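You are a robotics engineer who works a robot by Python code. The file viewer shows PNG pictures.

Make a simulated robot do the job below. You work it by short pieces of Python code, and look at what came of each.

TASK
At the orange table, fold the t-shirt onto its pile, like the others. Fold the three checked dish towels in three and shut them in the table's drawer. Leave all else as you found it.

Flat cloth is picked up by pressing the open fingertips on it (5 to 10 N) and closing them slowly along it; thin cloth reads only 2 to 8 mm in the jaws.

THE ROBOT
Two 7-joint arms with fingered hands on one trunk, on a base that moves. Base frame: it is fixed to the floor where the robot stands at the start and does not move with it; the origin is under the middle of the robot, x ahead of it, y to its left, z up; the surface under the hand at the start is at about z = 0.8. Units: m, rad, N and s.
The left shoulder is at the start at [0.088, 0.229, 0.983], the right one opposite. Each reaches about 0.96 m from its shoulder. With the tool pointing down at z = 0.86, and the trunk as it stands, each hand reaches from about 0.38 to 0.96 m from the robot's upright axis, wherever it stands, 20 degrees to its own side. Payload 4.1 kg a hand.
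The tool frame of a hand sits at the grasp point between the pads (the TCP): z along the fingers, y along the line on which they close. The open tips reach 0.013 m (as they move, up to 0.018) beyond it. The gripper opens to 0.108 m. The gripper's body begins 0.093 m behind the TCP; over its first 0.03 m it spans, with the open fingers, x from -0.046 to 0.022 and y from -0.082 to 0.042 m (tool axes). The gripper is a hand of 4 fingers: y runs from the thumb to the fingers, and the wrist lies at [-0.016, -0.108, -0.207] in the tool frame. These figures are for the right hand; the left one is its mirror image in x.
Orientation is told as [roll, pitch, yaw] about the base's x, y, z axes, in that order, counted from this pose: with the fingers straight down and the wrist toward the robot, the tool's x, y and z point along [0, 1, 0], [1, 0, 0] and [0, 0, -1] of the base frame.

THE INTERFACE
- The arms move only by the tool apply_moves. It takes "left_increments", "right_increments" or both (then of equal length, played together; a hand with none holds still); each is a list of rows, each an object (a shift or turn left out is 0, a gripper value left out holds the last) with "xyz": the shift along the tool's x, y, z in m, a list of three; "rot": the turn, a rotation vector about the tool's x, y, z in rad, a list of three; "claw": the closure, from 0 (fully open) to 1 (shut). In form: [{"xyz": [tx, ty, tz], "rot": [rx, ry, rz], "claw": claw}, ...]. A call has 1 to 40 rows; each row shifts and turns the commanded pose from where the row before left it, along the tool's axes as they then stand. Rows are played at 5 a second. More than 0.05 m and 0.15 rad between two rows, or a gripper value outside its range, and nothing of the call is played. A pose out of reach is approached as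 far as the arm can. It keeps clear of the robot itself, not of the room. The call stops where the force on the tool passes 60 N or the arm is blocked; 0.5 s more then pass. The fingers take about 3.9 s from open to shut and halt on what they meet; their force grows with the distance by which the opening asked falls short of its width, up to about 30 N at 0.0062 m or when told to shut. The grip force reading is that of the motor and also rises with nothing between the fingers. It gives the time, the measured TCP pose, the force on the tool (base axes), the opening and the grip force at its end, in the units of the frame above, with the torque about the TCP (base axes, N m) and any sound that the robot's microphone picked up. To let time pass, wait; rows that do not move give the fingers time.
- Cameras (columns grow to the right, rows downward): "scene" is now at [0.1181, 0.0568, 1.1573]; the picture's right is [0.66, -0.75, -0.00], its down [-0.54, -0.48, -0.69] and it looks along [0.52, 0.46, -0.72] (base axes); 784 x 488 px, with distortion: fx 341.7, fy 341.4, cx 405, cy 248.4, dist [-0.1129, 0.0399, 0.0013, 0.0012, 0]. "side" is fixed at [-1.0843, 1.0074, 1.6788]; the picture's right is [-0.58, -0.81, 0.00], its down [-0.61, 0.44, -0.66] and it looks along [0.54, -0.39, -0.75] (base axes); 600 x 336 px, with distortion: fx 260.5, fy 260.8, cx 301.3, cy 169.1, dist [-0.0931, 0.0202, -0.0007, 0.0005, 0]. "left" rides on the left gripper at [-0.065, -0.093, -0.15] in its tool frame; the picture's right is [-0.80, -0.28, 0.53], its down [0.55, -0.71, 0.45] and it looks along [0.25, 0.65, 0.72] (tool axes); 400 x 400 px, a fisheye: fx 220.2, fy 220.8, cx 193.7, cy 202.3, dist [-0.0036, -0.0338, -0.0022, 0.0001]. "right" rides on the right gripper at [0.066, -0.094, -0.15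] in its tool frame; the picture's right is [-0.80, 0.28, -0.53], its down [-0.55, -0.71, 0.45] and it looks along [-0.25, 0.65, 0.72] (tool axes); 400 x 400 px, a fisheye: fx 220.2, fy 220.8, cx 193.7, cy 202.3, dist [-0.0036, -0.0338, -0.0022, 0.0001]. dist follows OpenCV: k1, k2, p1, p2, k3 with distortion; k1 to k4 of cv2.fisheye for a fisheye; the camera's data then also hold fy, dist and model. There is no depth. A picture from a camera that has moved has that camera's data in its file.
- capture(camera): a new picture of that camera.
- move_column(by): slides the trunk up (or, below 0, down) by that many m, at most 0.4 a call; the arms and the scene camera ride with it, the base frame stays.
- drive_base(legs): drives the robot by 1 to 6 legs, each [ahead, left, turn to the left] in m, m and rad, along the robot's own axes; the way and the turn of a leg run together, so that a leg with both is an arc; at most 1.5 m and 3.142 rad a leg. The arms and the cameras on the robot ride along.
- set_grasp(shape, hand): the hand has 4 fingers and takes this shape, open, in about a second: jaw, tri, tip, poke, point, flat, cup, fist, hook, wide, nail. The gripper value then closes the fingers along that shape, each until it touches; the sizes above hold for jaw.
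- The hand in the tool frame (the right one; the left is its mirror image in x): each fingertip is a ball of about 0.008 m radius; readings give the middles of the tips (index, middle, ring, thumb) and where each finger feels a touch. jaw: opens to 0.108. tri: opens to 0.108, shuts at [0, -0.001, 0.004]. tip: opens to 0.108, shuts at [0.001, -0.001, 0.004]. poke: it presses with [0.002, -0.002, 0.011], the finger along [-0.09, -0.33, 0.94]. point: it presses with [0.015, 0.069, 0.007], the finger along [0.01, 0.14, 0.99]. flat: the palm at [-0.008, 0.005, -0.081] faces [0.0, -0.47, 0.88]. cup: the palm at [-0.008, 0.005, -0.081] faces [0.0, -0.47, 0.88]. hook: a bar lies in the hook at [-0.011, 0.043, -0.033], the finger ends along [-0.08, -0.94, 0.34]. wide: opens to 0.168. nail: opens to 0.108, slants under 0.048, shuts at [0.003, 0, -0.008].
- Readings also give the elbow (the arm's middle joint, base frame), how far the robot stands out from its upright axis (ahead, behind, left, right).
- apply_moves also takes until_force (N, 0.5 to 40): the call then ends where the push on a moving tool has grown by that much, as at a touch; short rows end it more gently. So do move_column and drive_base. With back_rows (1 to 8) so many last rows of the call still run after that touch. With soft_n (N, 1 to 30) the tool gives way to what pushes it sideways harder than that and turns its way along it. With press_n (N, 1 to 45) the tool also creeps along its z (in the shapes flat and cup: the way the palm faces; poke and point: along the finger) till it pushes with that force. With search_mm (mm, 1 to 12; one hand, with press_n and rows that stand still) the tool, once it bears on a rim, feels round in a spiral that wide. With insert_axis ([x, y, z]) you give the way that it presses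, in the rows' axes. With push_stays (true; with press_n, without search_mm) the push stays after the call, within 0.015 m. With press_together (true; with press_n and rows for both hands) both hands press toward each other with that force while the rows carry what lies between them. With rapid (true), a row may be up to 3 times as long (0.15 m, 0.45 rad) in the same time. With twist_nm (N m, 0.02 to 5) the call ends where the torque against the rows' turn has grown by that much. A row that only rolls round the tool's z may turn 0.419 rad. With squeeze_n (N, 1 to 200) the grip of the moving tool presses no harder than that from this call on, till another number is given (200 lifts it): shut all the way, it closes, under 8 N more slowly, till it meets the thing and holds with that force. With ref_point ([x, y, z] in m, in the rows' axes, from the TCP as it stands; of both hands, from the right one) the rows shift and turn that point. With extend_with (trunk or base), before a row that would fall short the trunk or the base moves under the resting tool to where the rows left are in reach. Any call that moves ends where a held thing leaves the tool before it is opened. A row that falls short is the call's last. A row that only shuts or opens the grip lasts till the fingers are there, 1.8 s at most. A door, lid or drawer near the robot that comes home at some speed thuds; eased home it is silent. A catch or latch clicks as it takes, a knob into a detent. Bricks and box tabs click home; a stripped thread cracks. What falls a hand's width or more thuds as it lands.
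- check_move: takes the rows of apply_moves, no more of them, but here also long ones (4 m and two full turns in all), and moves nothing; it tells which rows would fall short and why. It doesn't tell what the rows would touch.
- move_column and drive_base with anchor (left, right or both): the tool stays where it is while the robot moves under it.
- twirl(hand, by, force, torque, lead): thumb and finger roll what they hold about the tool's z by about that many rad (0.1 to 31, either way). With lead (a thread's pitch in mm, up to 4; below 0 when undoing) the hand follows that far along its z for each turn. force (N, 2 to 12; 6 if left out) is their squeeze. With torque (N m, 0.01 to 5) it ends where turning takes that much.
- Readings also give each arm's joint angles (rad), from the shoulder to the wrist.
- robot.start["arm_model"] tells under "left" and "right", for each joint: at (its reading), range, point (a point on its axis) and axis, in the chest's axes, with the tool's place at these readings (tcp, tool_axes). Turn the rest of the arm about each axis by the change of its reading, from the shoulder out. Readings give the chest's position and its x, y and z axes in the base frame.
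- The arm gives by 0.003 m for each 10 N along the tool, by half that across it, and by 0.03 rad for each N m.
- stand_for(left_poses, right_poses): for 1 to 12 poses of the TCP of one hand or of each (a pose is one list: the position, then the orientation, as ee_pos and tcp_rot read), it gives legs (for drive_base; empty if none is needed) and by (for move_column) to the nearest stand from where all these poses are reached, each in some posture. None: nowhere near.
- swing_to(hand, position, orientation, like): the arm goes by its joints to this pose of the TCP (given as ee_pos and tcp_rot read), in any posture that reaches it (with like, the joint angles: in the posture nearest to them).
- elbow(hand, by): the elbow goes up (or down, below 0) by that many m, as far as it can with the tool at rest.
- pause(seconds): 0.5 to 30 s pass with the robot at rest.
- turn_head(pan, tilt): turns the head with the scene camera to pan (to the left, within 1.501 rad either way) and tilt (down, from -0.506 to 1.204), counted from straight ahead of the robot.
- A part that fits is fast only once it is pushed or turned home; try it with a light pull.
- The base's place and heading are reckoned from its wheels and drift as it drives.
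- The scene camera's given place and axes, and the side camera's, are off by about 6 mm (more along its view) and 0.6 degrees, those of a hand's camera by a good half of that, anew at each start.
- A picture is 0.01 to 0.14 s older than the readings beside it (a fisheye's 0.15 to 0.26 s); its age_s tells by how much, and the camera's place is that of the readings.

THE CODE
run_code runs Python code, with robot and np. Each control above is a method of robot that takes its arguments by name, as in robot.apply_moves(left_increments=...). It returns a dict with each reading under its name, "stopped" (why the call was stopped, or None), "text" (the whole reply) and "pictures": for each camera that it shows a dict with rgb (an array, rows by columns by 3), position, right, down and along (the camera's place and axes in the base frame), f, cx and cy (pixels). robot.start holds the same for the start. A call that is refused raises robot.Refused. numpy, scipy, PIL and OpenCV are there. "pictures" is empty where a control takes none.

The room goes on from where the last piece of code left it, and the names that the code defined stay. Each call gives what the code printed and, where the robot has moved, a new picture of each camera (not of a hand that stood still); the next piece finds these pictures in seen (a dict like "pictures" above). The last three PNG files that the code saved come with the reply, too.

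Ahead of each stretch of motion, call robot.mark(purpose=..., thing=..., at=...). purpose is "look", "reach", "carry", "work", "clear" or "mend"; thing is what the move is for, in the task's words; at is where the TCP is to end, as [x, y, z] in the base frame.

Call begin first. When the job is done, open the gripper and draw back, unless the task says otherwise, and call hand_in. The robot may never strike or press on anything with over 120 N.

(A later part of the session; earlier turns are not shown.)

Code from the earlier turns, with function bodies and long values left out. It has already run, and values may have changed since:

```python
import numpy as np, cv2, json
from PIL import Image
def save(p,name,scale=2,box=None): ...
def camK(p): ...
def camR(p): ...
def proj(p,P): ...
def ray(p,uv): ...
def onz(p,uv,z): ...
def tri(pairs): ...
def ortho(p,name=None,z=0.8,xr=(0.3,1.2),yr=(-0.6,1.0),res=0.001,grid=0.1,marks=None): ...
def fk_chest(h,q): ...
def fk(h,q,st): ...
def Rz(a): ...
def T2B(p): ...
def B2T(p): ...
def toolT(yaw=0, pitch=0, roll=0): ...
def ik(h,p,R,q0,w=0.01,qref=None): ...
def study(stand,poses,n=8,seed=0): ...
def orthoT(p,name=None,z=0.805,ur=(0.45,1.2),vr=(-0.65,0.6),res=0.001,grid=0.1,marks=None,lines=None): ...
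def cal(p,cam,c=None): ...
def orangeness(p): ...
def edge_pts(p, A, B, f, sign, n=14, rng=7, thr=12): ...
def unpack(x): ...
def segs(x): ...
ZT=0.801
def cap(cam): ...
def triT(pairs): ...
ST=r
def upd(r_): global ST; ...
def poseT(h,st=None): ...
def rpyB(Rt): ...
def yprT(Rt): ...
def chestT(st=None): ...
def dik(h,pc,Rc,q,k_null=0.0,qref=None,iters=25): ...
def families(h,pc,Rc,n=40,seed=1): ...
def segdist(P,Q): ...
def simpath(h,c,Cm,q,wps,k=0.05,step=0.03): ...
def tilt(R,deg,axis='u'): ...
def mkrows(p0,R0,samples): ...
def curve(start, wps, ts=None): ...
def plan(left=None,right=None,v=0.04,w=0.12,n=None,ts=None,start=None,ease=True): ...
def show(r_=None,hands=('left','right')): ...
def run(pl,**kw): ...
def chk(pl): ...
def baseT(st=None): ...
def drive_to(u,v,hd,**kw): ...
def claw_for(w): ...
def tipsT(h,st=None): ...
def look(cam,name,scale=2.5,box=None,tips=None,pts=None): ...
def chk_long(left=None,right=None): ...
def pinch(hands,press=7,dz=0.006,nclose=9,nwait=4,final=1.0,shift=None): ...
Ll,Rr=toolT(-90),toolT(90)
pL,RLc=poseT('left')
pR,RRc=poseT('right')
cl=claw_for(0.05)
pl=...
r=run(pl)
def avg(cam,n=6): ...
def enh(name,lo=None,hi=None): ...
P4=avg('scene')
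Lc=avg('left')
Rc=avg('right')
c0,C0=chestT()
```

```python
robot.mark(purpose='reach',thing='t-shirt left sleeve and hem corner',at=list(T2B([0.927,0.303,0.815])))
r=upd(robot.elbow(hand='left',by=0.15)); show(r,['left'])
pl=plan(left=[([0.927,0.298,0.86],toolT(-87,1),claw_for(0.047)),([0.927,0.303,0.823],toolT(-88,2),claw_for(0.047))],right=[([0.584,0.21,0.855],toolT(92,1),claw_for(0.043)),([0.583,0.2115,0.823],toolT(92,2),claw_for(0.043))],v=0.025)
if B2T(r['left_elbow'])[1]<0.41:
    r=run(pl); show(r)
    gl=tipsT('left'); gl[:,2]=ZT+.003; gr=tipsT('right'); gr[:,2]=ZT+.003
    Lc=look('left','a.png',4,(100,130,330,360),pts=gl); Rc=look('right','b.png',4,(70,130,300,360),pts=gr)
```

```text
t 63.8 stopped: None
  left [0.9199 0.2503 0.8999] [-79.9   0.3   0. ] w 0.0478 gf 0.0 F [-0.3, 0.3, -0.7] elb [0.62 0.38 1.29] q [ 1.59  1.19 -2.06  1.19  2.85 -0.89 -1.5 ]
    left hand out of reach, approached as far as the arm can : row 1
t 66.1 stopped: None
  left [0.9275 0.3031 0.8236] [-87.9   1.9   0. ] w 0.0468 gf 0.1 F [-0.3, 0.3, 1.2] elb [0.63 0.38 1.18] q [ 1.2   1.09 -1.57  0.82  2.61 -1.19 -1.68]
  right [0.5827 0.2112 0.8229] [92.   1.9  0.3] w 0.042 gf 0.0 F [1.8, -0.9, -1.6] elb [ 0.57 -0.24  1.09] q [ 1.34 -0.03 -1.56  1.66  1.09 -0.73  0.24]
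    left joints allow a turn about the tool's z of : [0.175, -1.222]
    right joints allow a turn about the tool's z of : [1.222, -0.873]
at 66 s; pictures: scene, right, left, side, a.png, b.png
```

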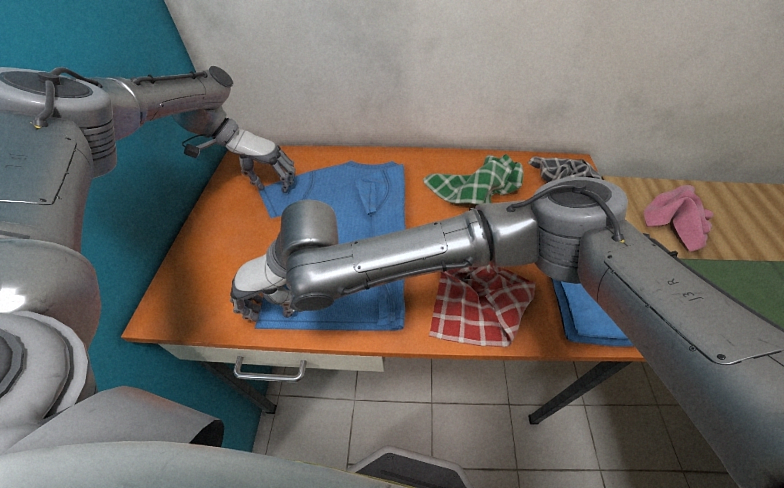

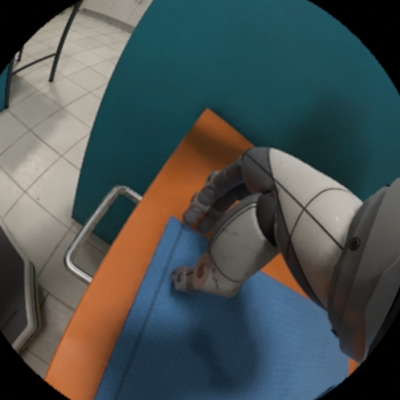

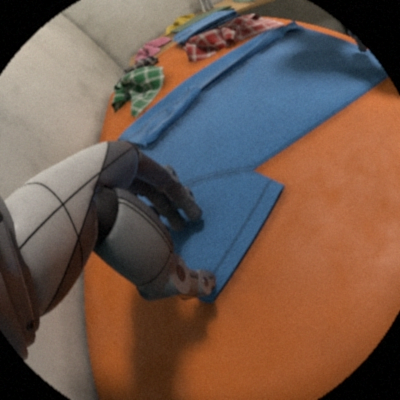

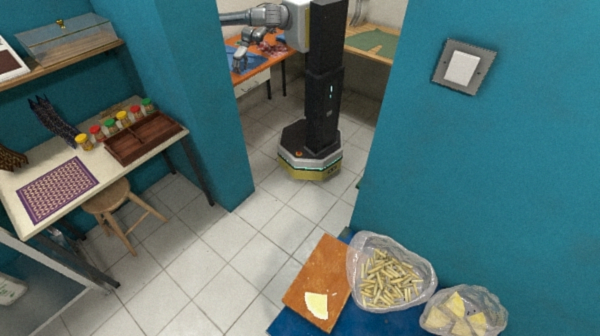

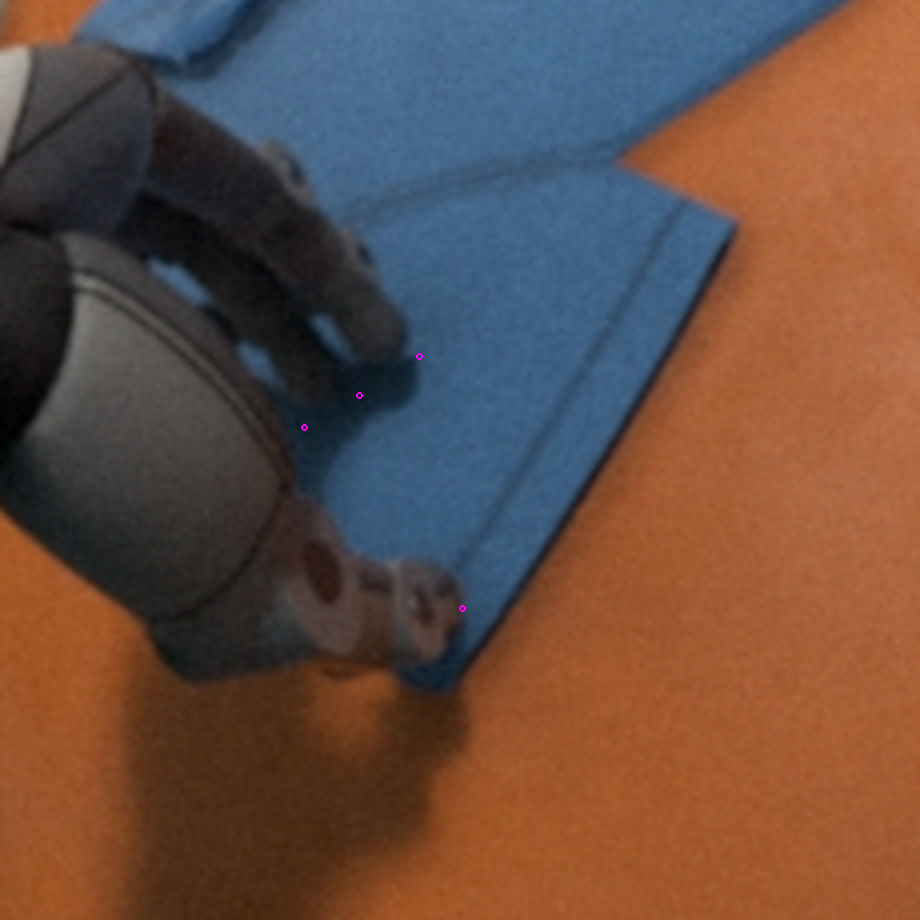

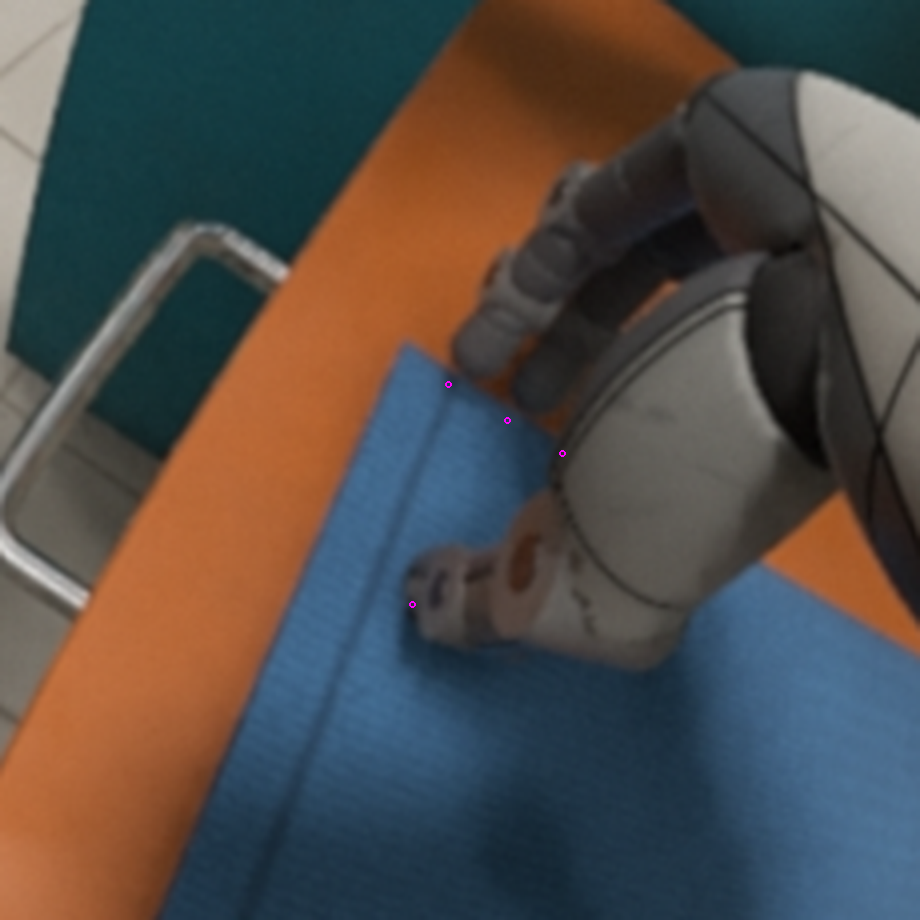

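```python
r=pinch(['left','right'],press=8,dz=0.008,nclose=11,nwait=2,shift={'left':0.021,'right':-0.019}); show(r); print(r['left_fingertips'],r['right_fingertips'])
Lc=look('left','a.png',4,(100,130,330,360)); Rc=look('right','b.png',4,(70,130,300,360)); P4=cap('scene'); orthoT(P4,'c.png',z=ZT+0.004,ur=(0.5,1.15),vr=(-0.25,0.5),res=0.0007,grid=0.05)
```

```text
t 70.3 stopped: stopped in row 18 (right hand): the held thing left the tool; the commanded pose is now the measured one
  left [0.9284 0.2822 0.8143] [-87.9   2.    0. ] w 0.0042 gf 29.8 F [-0.8, 0.3, 1.8] elb [0.63 0.37 1.17] q [ 1.19  1.08 -1.55  0.85  2.58 -1.15 -1.65]
  right [0.5832 0.1951 0.8145] [92.   2.8  0.4] w 0.0 gf 6.3 F [-0.2, -0.4, 5.8] elb [ 0.57 -0.26  1.08] q [ 1.31  0.01 -1.57  1.69  1.07 -0.71  0.22]
    left_mean force : [-1.59, 2.08, 8.5]
    right_mean force : [-1.38, 2.31, 6.52]
    left joints allow a turn about the tool's z of : [0.175, -1.222]
    right joints allow a turn about the tool's z of : [1.396, -0.873]
    stopped in row 18 (right hand) : the held thing left the tool; the commanded pose is now the measured one
[[-0.0119, 0.0099, 0.0031], [0.0111, 0.0093, 0.0022], [0.0273, 0.0063, 0.0004], [-0.0031, 0.0007, -0.0011]] [[0.0118, 0.0081, 0.0058], [-0.01, 0.0012, 0.0037], [-0.0279, 0.0005, 0.0012], [0.0038, 0.0013, 0.0021]]
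at 71 s; pictures: scene, right, left, side, a.png, b.png, c.png
```

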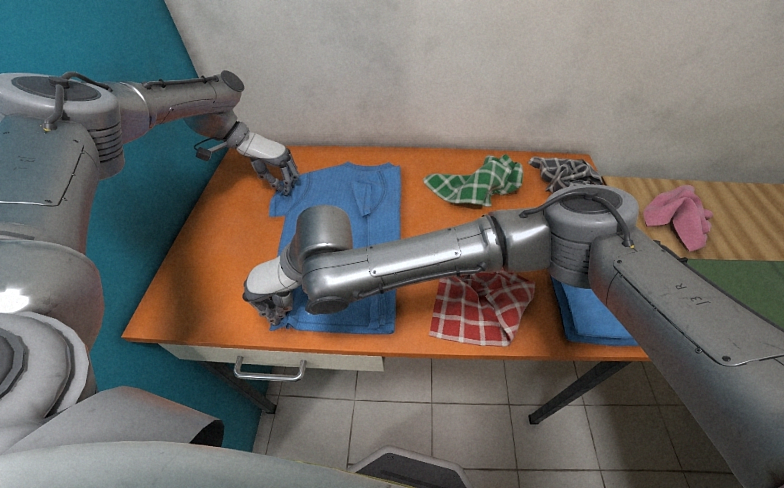

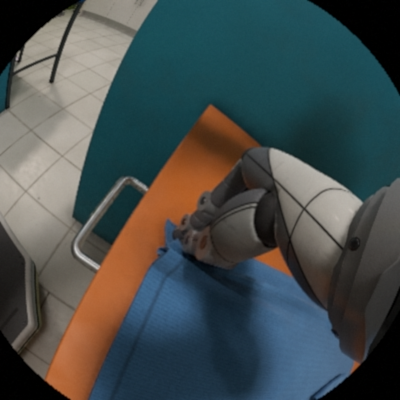

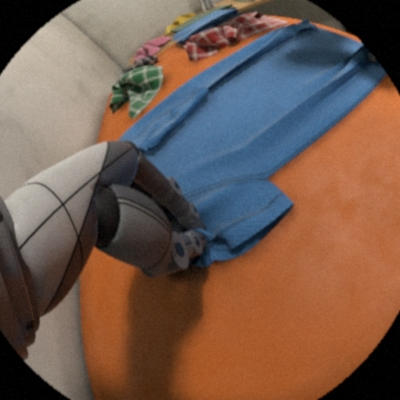

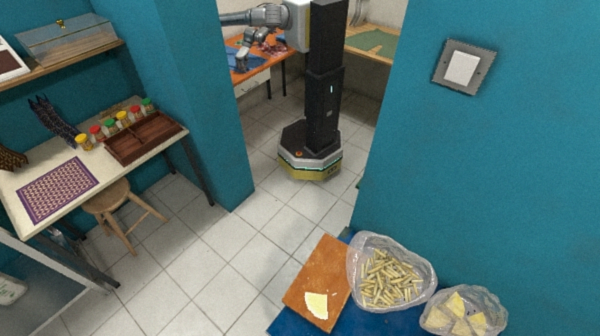

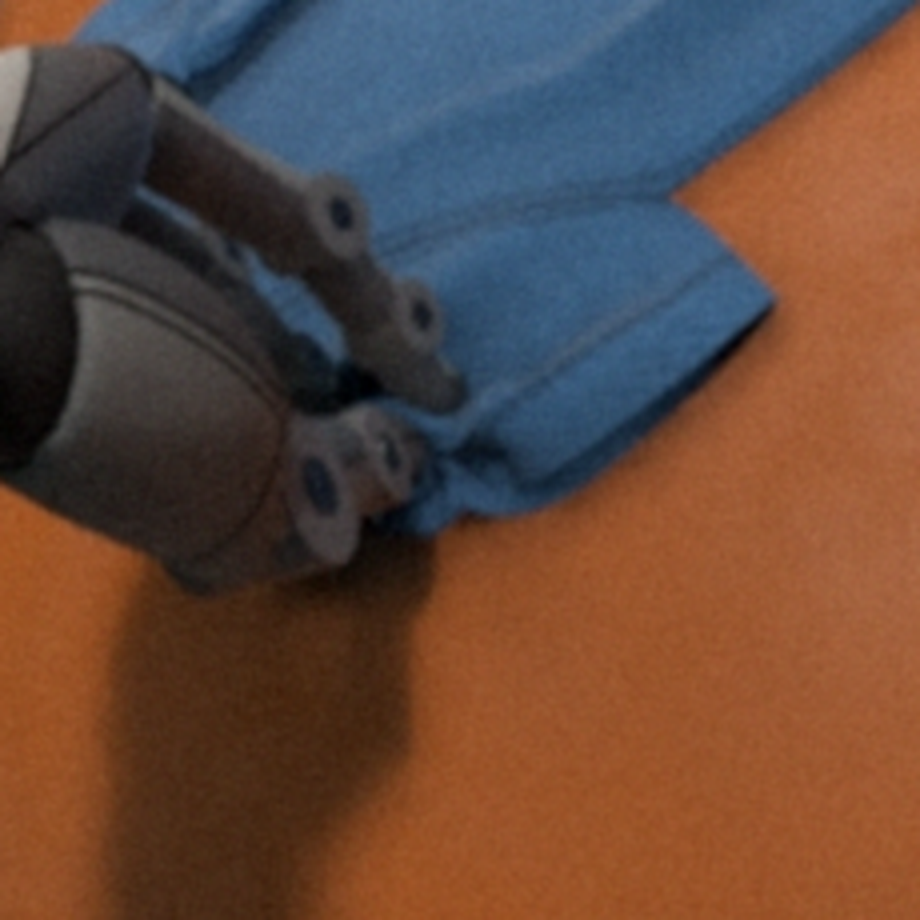

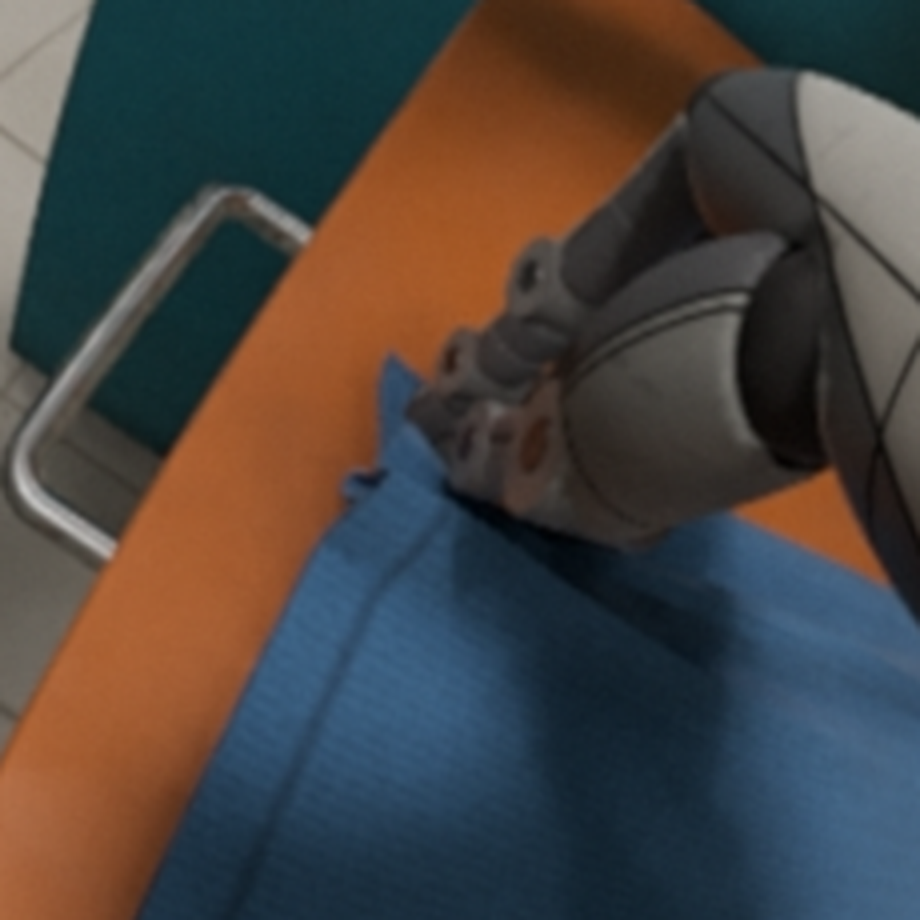

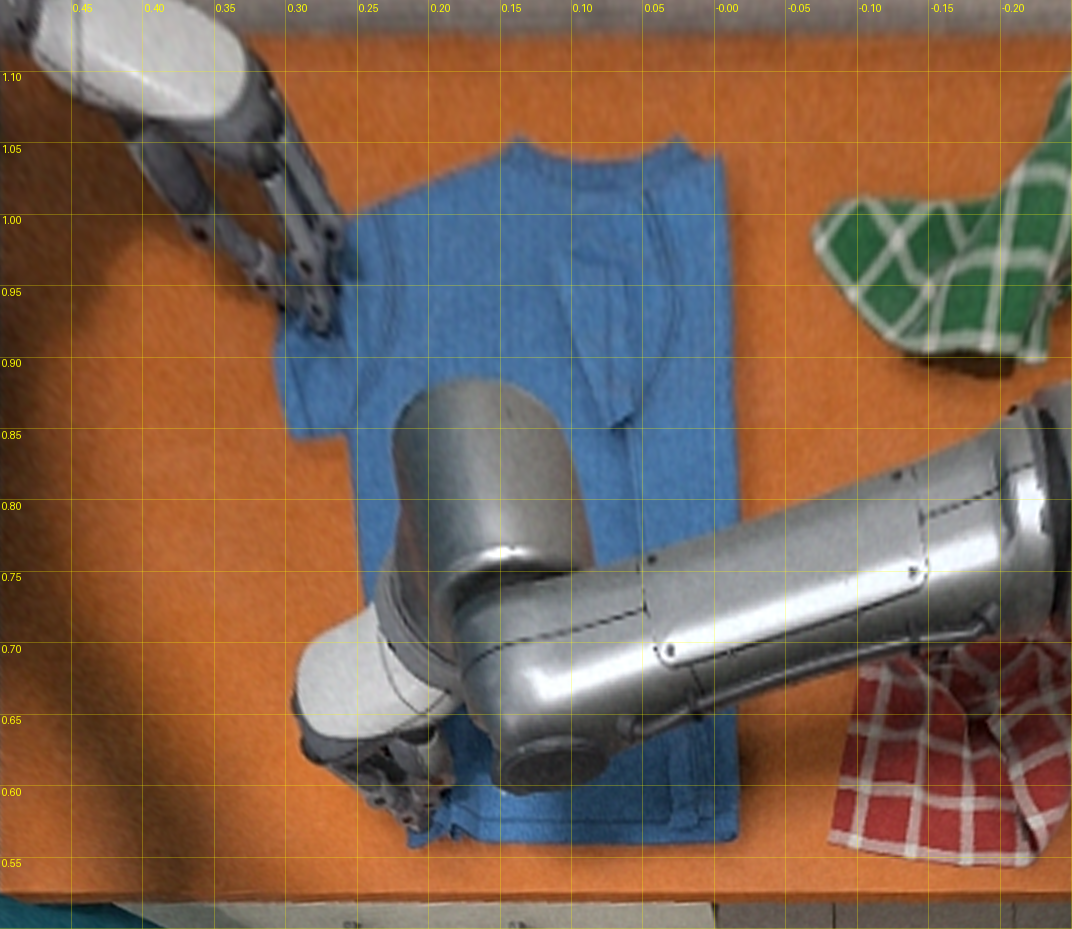

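```python
robot.mark(purpose='mend',thing='t-shirt left hem corner',at=list(T2B([0.582,0.218,0.815])))
cl=claw_for(0.049)
pR,RRc=poseT('right')
pl=plan(right=[([0.582,0.219,0.8142],toolT(92,0),cl)],n=10,ease=False)
r=run(pl); show(r,['right']); print(r['right_fingertips'])
Rc=look('right','a.png',4,(70,130,300,360)); P4=cap('scene'); orthoT(P4,'c.png',z=ZT+0.004,ur=(0.5,1.15),vr=(-0.25,0.5),res=0.0007,grid=0.05)
```

```text
t 73.4 stopped: None
  right [0.5825 0.2183 0.8132] [92.3 -0.4  0. ] w 0.0528 gf 0.0 F [-1.1, -0.3, 6.6] elb [ 0.57 -0.22  1.09] q [ 1.38 -0.07 -1.59  1.61  1.12 -0.72  0.24]
    right_touch : [[0.0131, 0.0318, 0.0129], [-0.0139, 0.0295, 0.0131], None, None]
    right joints allow a turn about the tool's z of : [1.222, -0.698]
[[0.008, 0.0309, 0.0039], [-0.01, 0.0323, 0.0033], [-0.0276, 0.0333, 0.0008], [-0.004, -0.0401, 0.003]]
at 74 s; pictures: scene, right, side, a.png, c.png
```

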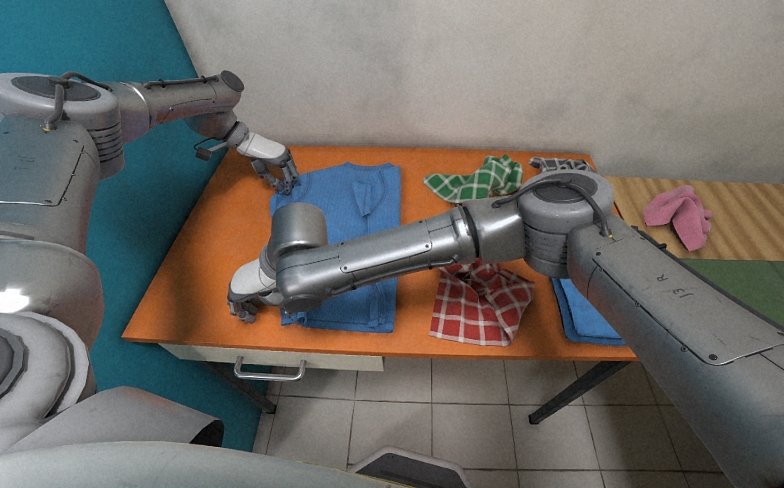

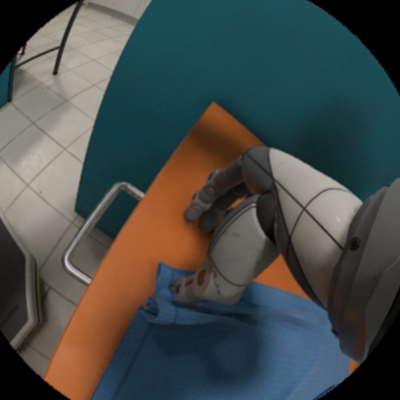

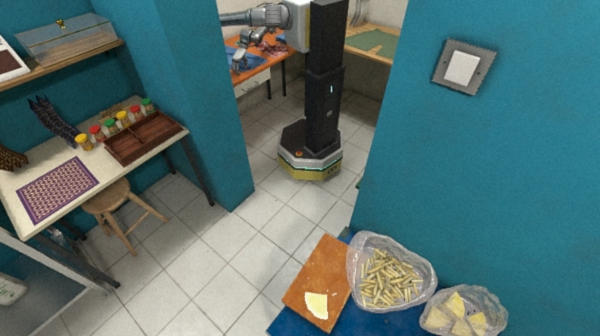

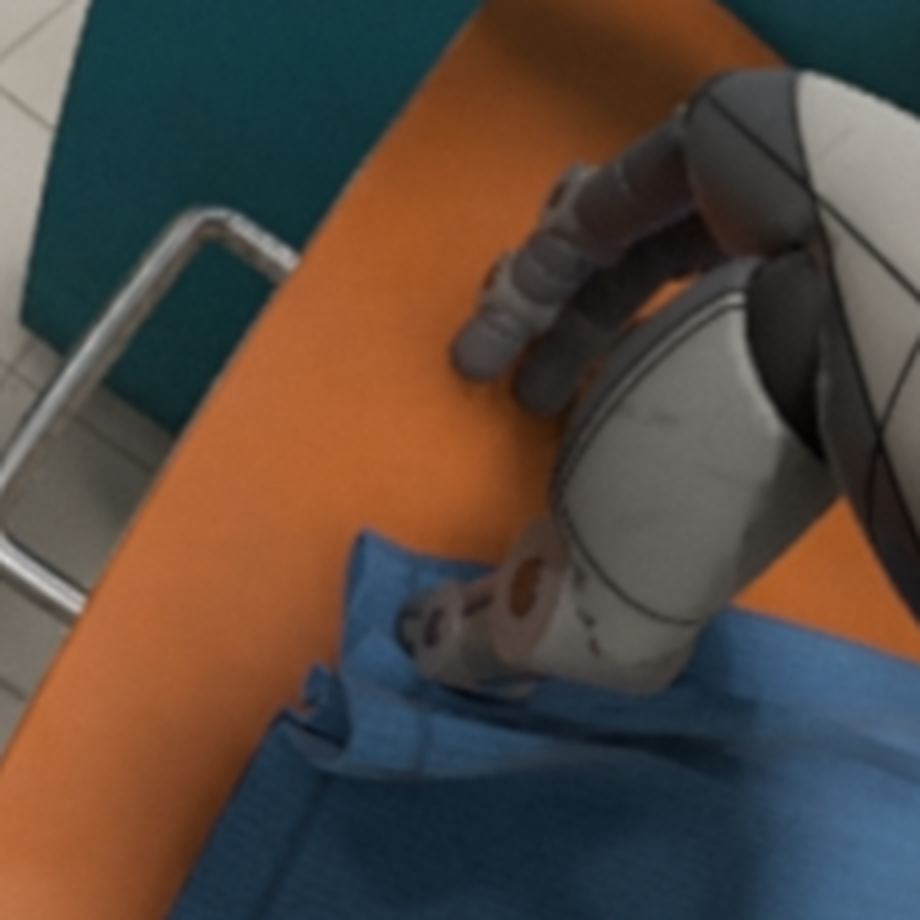

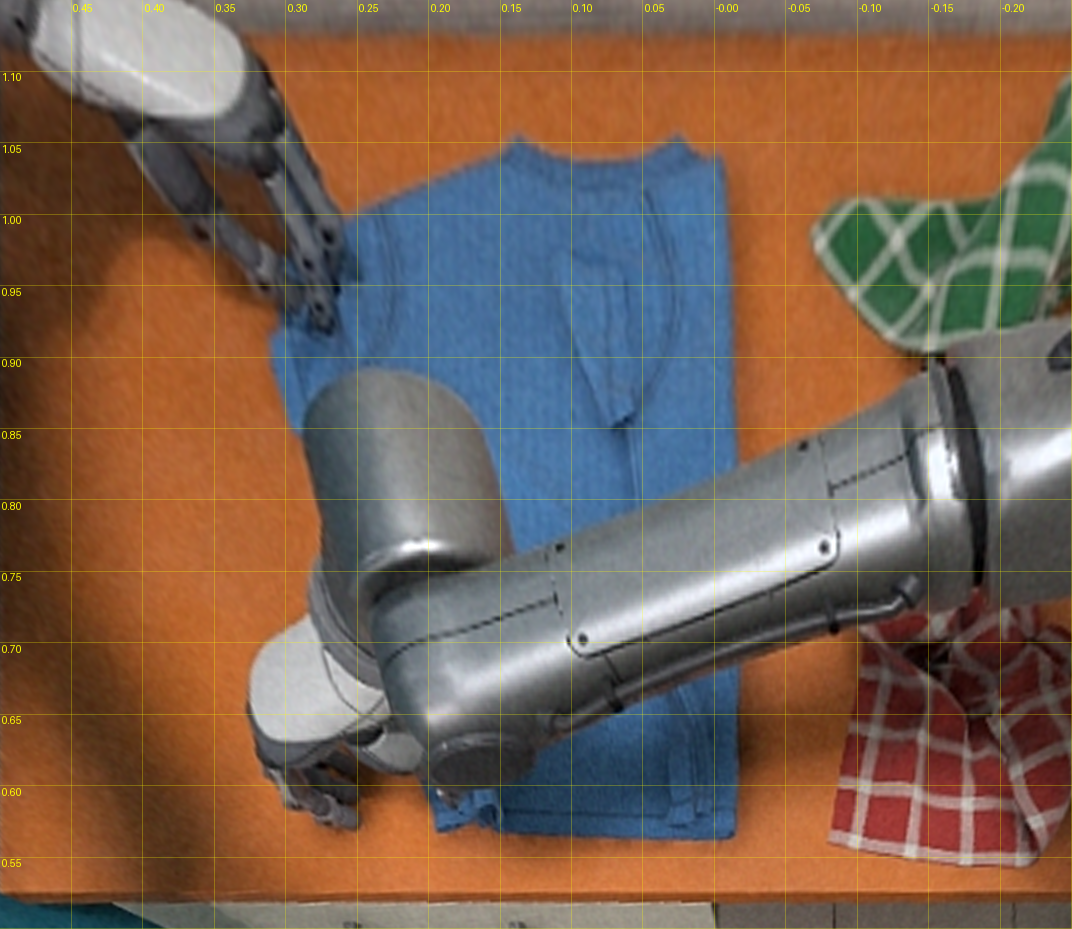

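```python
th=tipsT('right')[3]; print(th)
tt=np.array(ST['right_fingertips'][3]); R8=toolT(92,8)
def tcp_for(tip,R,off): return np.array(tip)-R@off
pl=plan(right=[(tcp_for([th[0],th[1]+0.008,0.8102],R8,tt),R8),(tcp_for([th[0]+0.001,th[1]+0.066,0.8102],R8,tt),R8)],v=0.009,w=0.05,ts=[0,0.3,1],ease=False)
chk(pl); r=run(pl); show(r,['right']); print(r['right_fingertips'],tipsT('right'))
Rc=look('right','a.png',4,(70,130,300,360)); P4=cap('scene'); orthoT(P4,'c.png',z=ZT+0.004,ur=(0.5,1.15),vr=(-0.25,0.5),res=0.0007,grid=0.05)
```

```text
[0.5881 0.1784 0.8105]
14 rows: every row is in reach
t 78.2 stopped: None
  right [0.5835 0.2831 0.8186] [92.   7.7  0. ] w 0.0488 gf 0.1 F [-0.6, -1.4, 4.2] elb [ 0.56 -0.18  1.09] q [ 1.39 -0.18 -1.61  1.46  1.11 -0.55  0.24]
    right joints allow a turn about the tool's z of : [0.698, -0.175]
[[0.0093, 0.0319, 0.0041], [-0.0097, 0.033, 0.0044], [-0.0276, 0.0333, 0.0008], [-0.0034, -0.0317, 0.0028]] [[0.573  0.3149 0.8188]
 [0.592  0.3167 0.8186]
 [0.6099 0.3171 0.8223]
 [0.5879 0.2522 0.8116]]
at 78 s; pictures: scene, right, side, a.png, c.png
```

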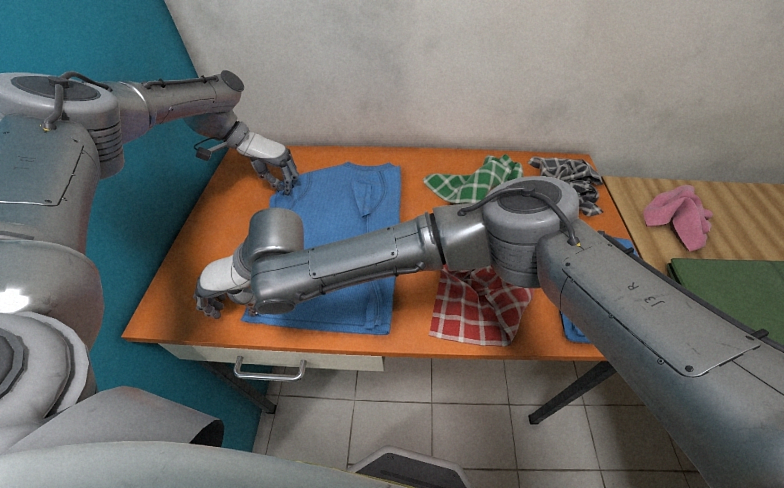

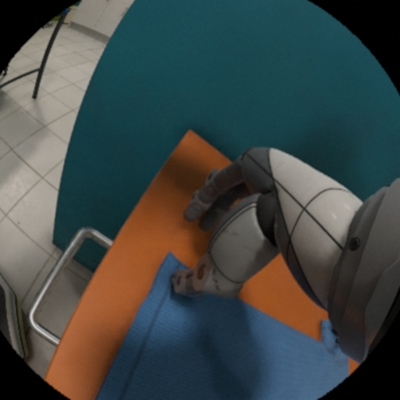

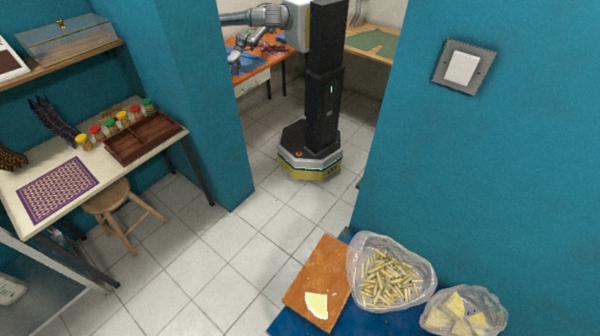

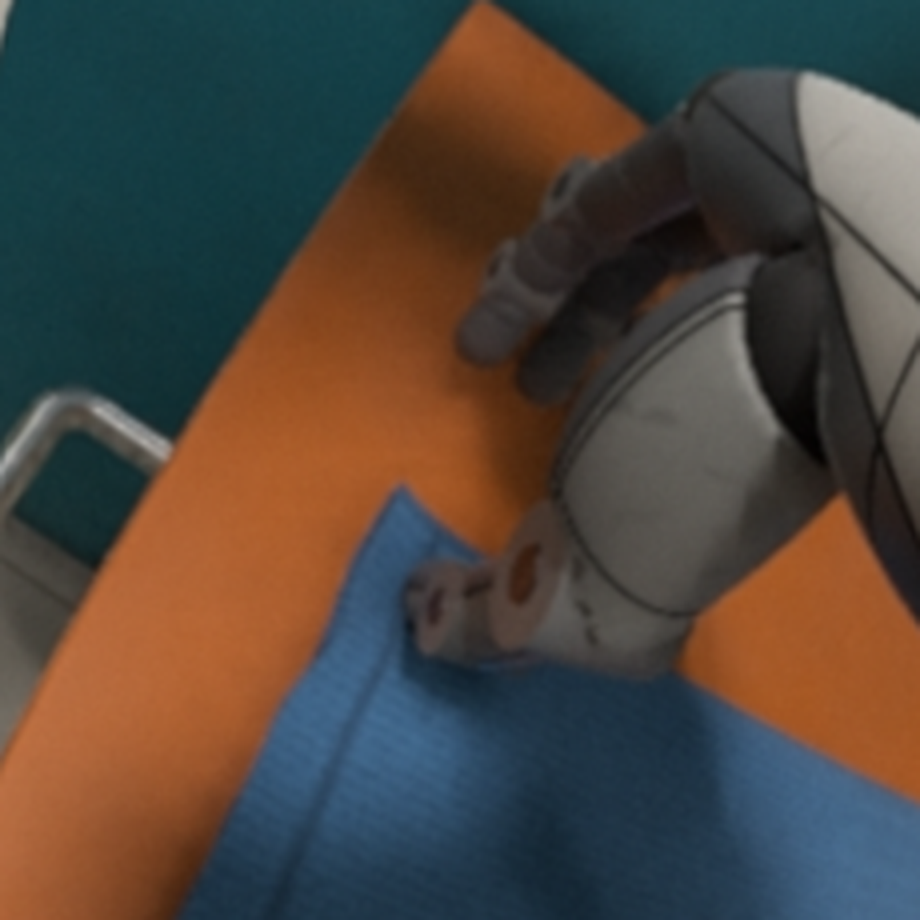

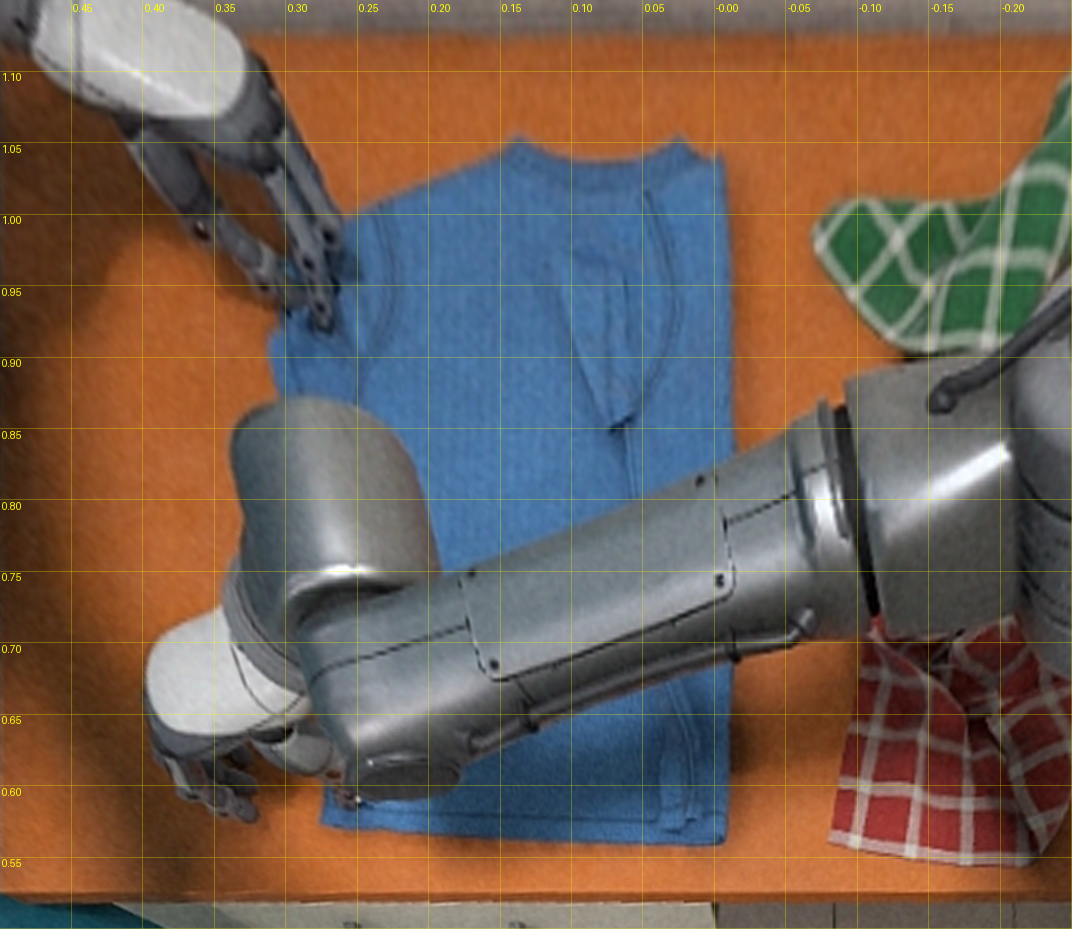

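```python
robot.mark(purpose='mend',thing='t-shirt left hem corner',at=list(T2B([0.596,0.233,0.815])))
pl=plan(right=[([0.586,0.276,0.832],toolT(90,6)),([0.595,0.24,0.832],toolT(88,3)),([0.596,0.233,0.819],toolT(88,2.5))],v=0.02)
r=run(pl); show(r,['right'])
gr=tipsT('right'); gr[:,2]=ZT+.003; Rc=look('right','a.png',4,(70,130,300,360),pts=gr)
r=pinch(['right'],press=9,dz=0.004,nclose=12,nwait=5); show(r,['right']); print(r['right_fingertips'])
Rc=look('right','b.png',4,(70,130,300,360))
```

```text
t 80.1 stopped: None
  right [0.5961 0.2336 0.8168] [87.7  2.8 -0.2] w 0.0484 gf 0.0 F [0.2, -0.4, 0.1] elb [ 0.57 -0.22  1.09] q [ 1.38 -0.08 -1.61  1.58  1.03 -0.66  0.36]
    right joints allow a turn about the tool's z of : [1.047, -0.175]
t 88.2 stopped: None
  right [0.5965 0.2344 0.8126] [87.7  3.2 -0.3] w 0.0084 gf 30.1 F [2.5, 0.3, 9.3] elb [ 0.57 -0.22  1.09] q [ 1.36 -0.08 -1.61  1.56  1.02 -0.65  0.35]
    left_mean force : [-0.81, -0.94, 3.84]
    right_mean force : [0.96, 0.51, 8.82]
    right joints allow a turn about the tool's z of : [1.047, -0.175]
[[0.0088, 0.0121, 0.004], [-0.01, 0.0116, 0.0027], [-0.0284, 0.0079, -0.0002], [0.002, -0.0017, 0.0006]]
at 88 s; pictures: scene, right, side, a.png, b.png
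```

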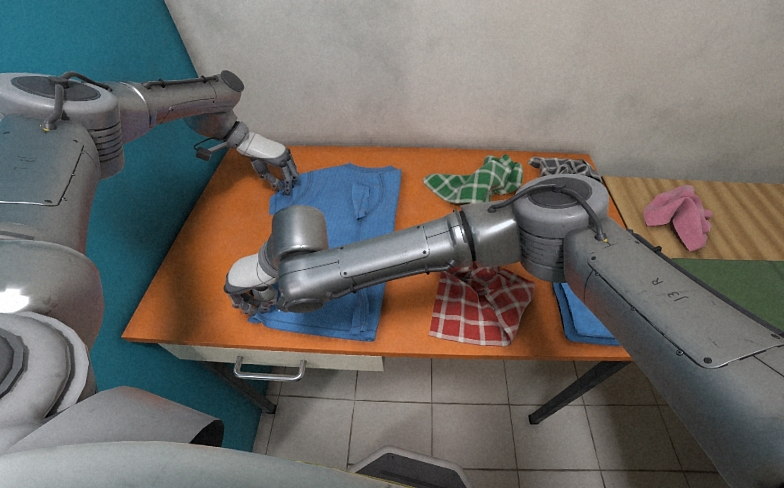

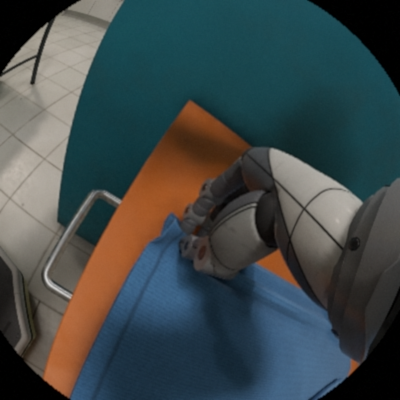

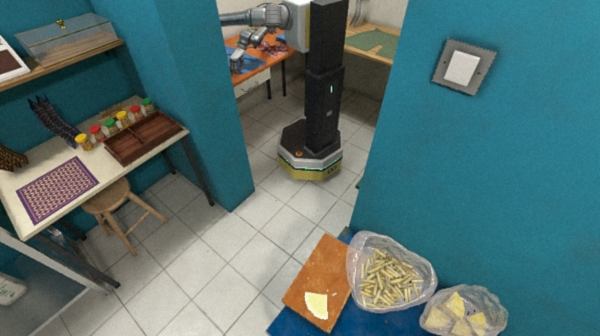

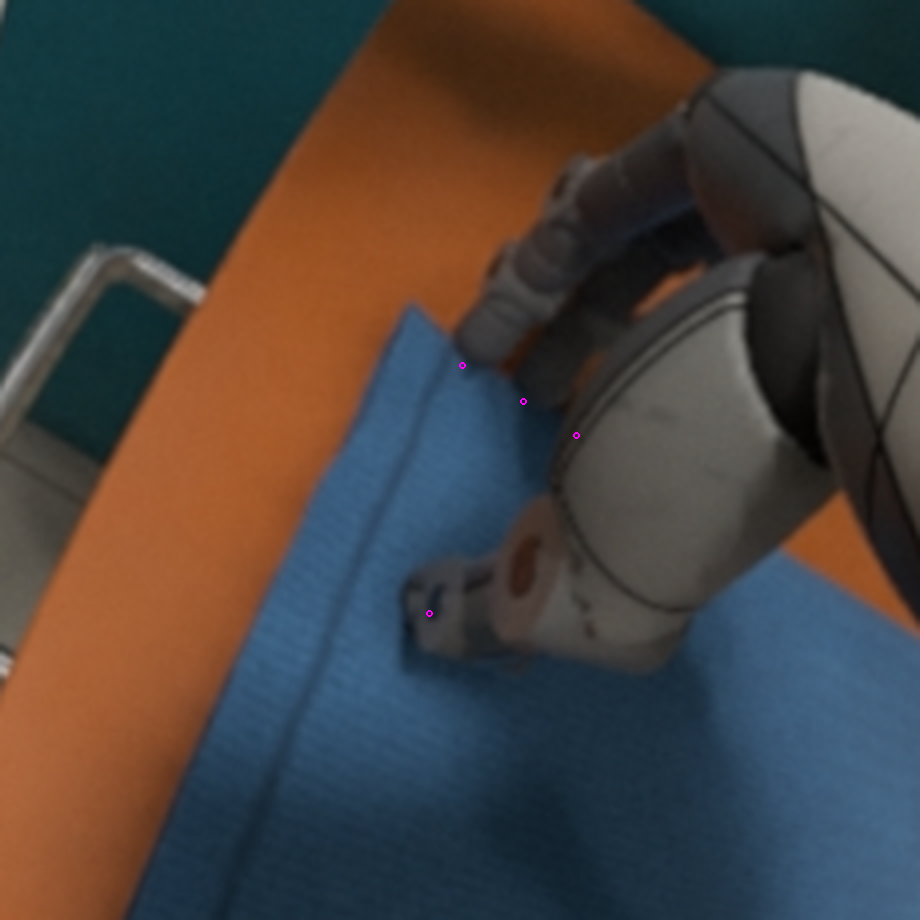

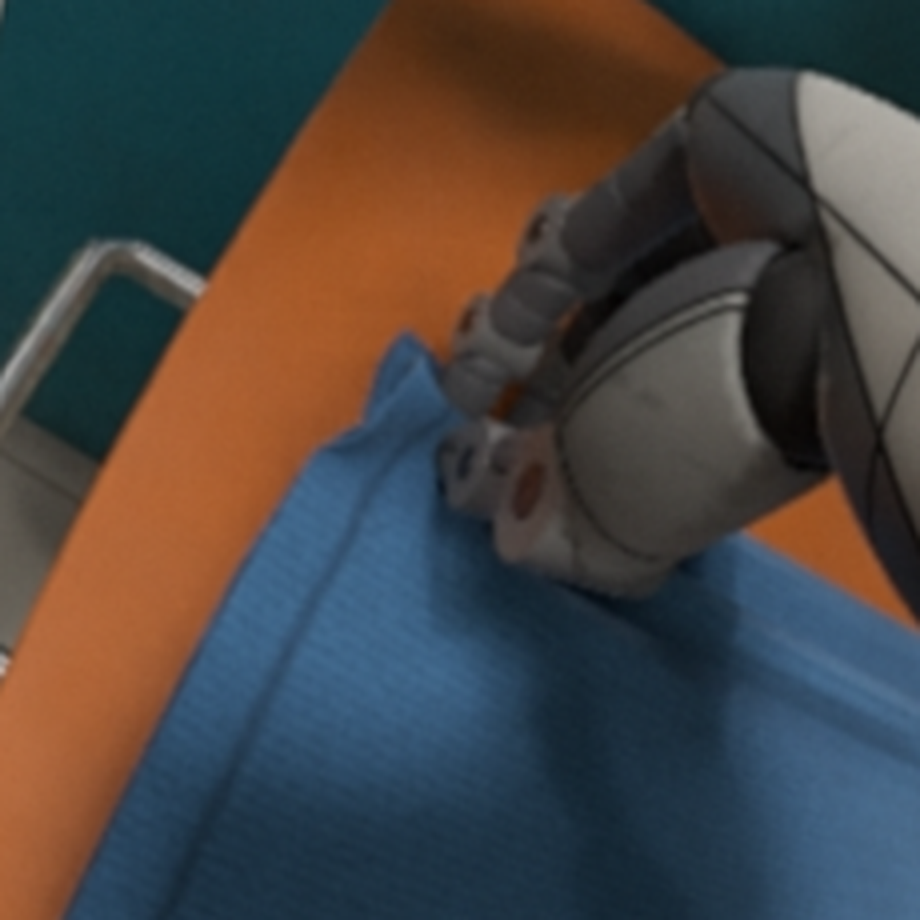

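```python
robot.mark(purpose='work',thing='t-shirt: fold its left side in',at=list(T2B([0.928,0.272,0.85])))
pl=plan(left=[([0.928,0.281,0.826],),([0.928,0.272,0.85],)],right=[([0.596,0.234,0.824],),([0.596,0.228,0.84],)],v=0.008)
r=run(pl); show(r); print(r['left_fingertips'],r['right_fingertips'])
Lc=look('left','a.png',4,(100,130,330,360)); Rc=look('right','b.png',4,(70,130,300,360)); P4=avg('scene',3); orthoT(P4,'c.png',z=ZT+0.004,ur=(0.5,1.15),vr=(-0.25,0.5),res=0.0007,grid=0.05)
```

```text
t 89.9 stopped: None
  left [0.9277 0.2721 0.847 ] [-88.    1.9   0. ] w 0.0012 gf 30.0 F [-0.8, -0.4, -0.1] elb [0.62 0.39 1.19] q [ 1.18  1.14 -1.43  1.    2.46 -1.14 -1.52]
  right [0.5961 0.228  0.8354] [87.8  2.9 -0.2] w 0.0014 gf 30.1 F [0.0, -0.1, 1.1] elb [ 0.57 -0.23  1.1 ] q [ 1.4  -0.05 -1.59  1.62  1.04 -0.68  0.38]
    left joints allow a turn about the tool's z of : [0.349, -1.047]
    right joints allow a turn about the tool's z of : [1.047, -0.698]
[[-0.0086, 0.0123, 0.0044], [0.0104, 0.0079, 0.0038], [0.0273, 0.0037, 0.0008], [-0.003, 0.001, 0.0001]] [[0.0113, 0.0152, 0.0044], [-0.011, 0.0016, -0.0004], [-0.0275, 0.0044, -0.0008], [0.0045, 0.0064, -0.0019]]
at 90 s; pictures: scene, right, left, side, a.png, b.png, c.png
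```

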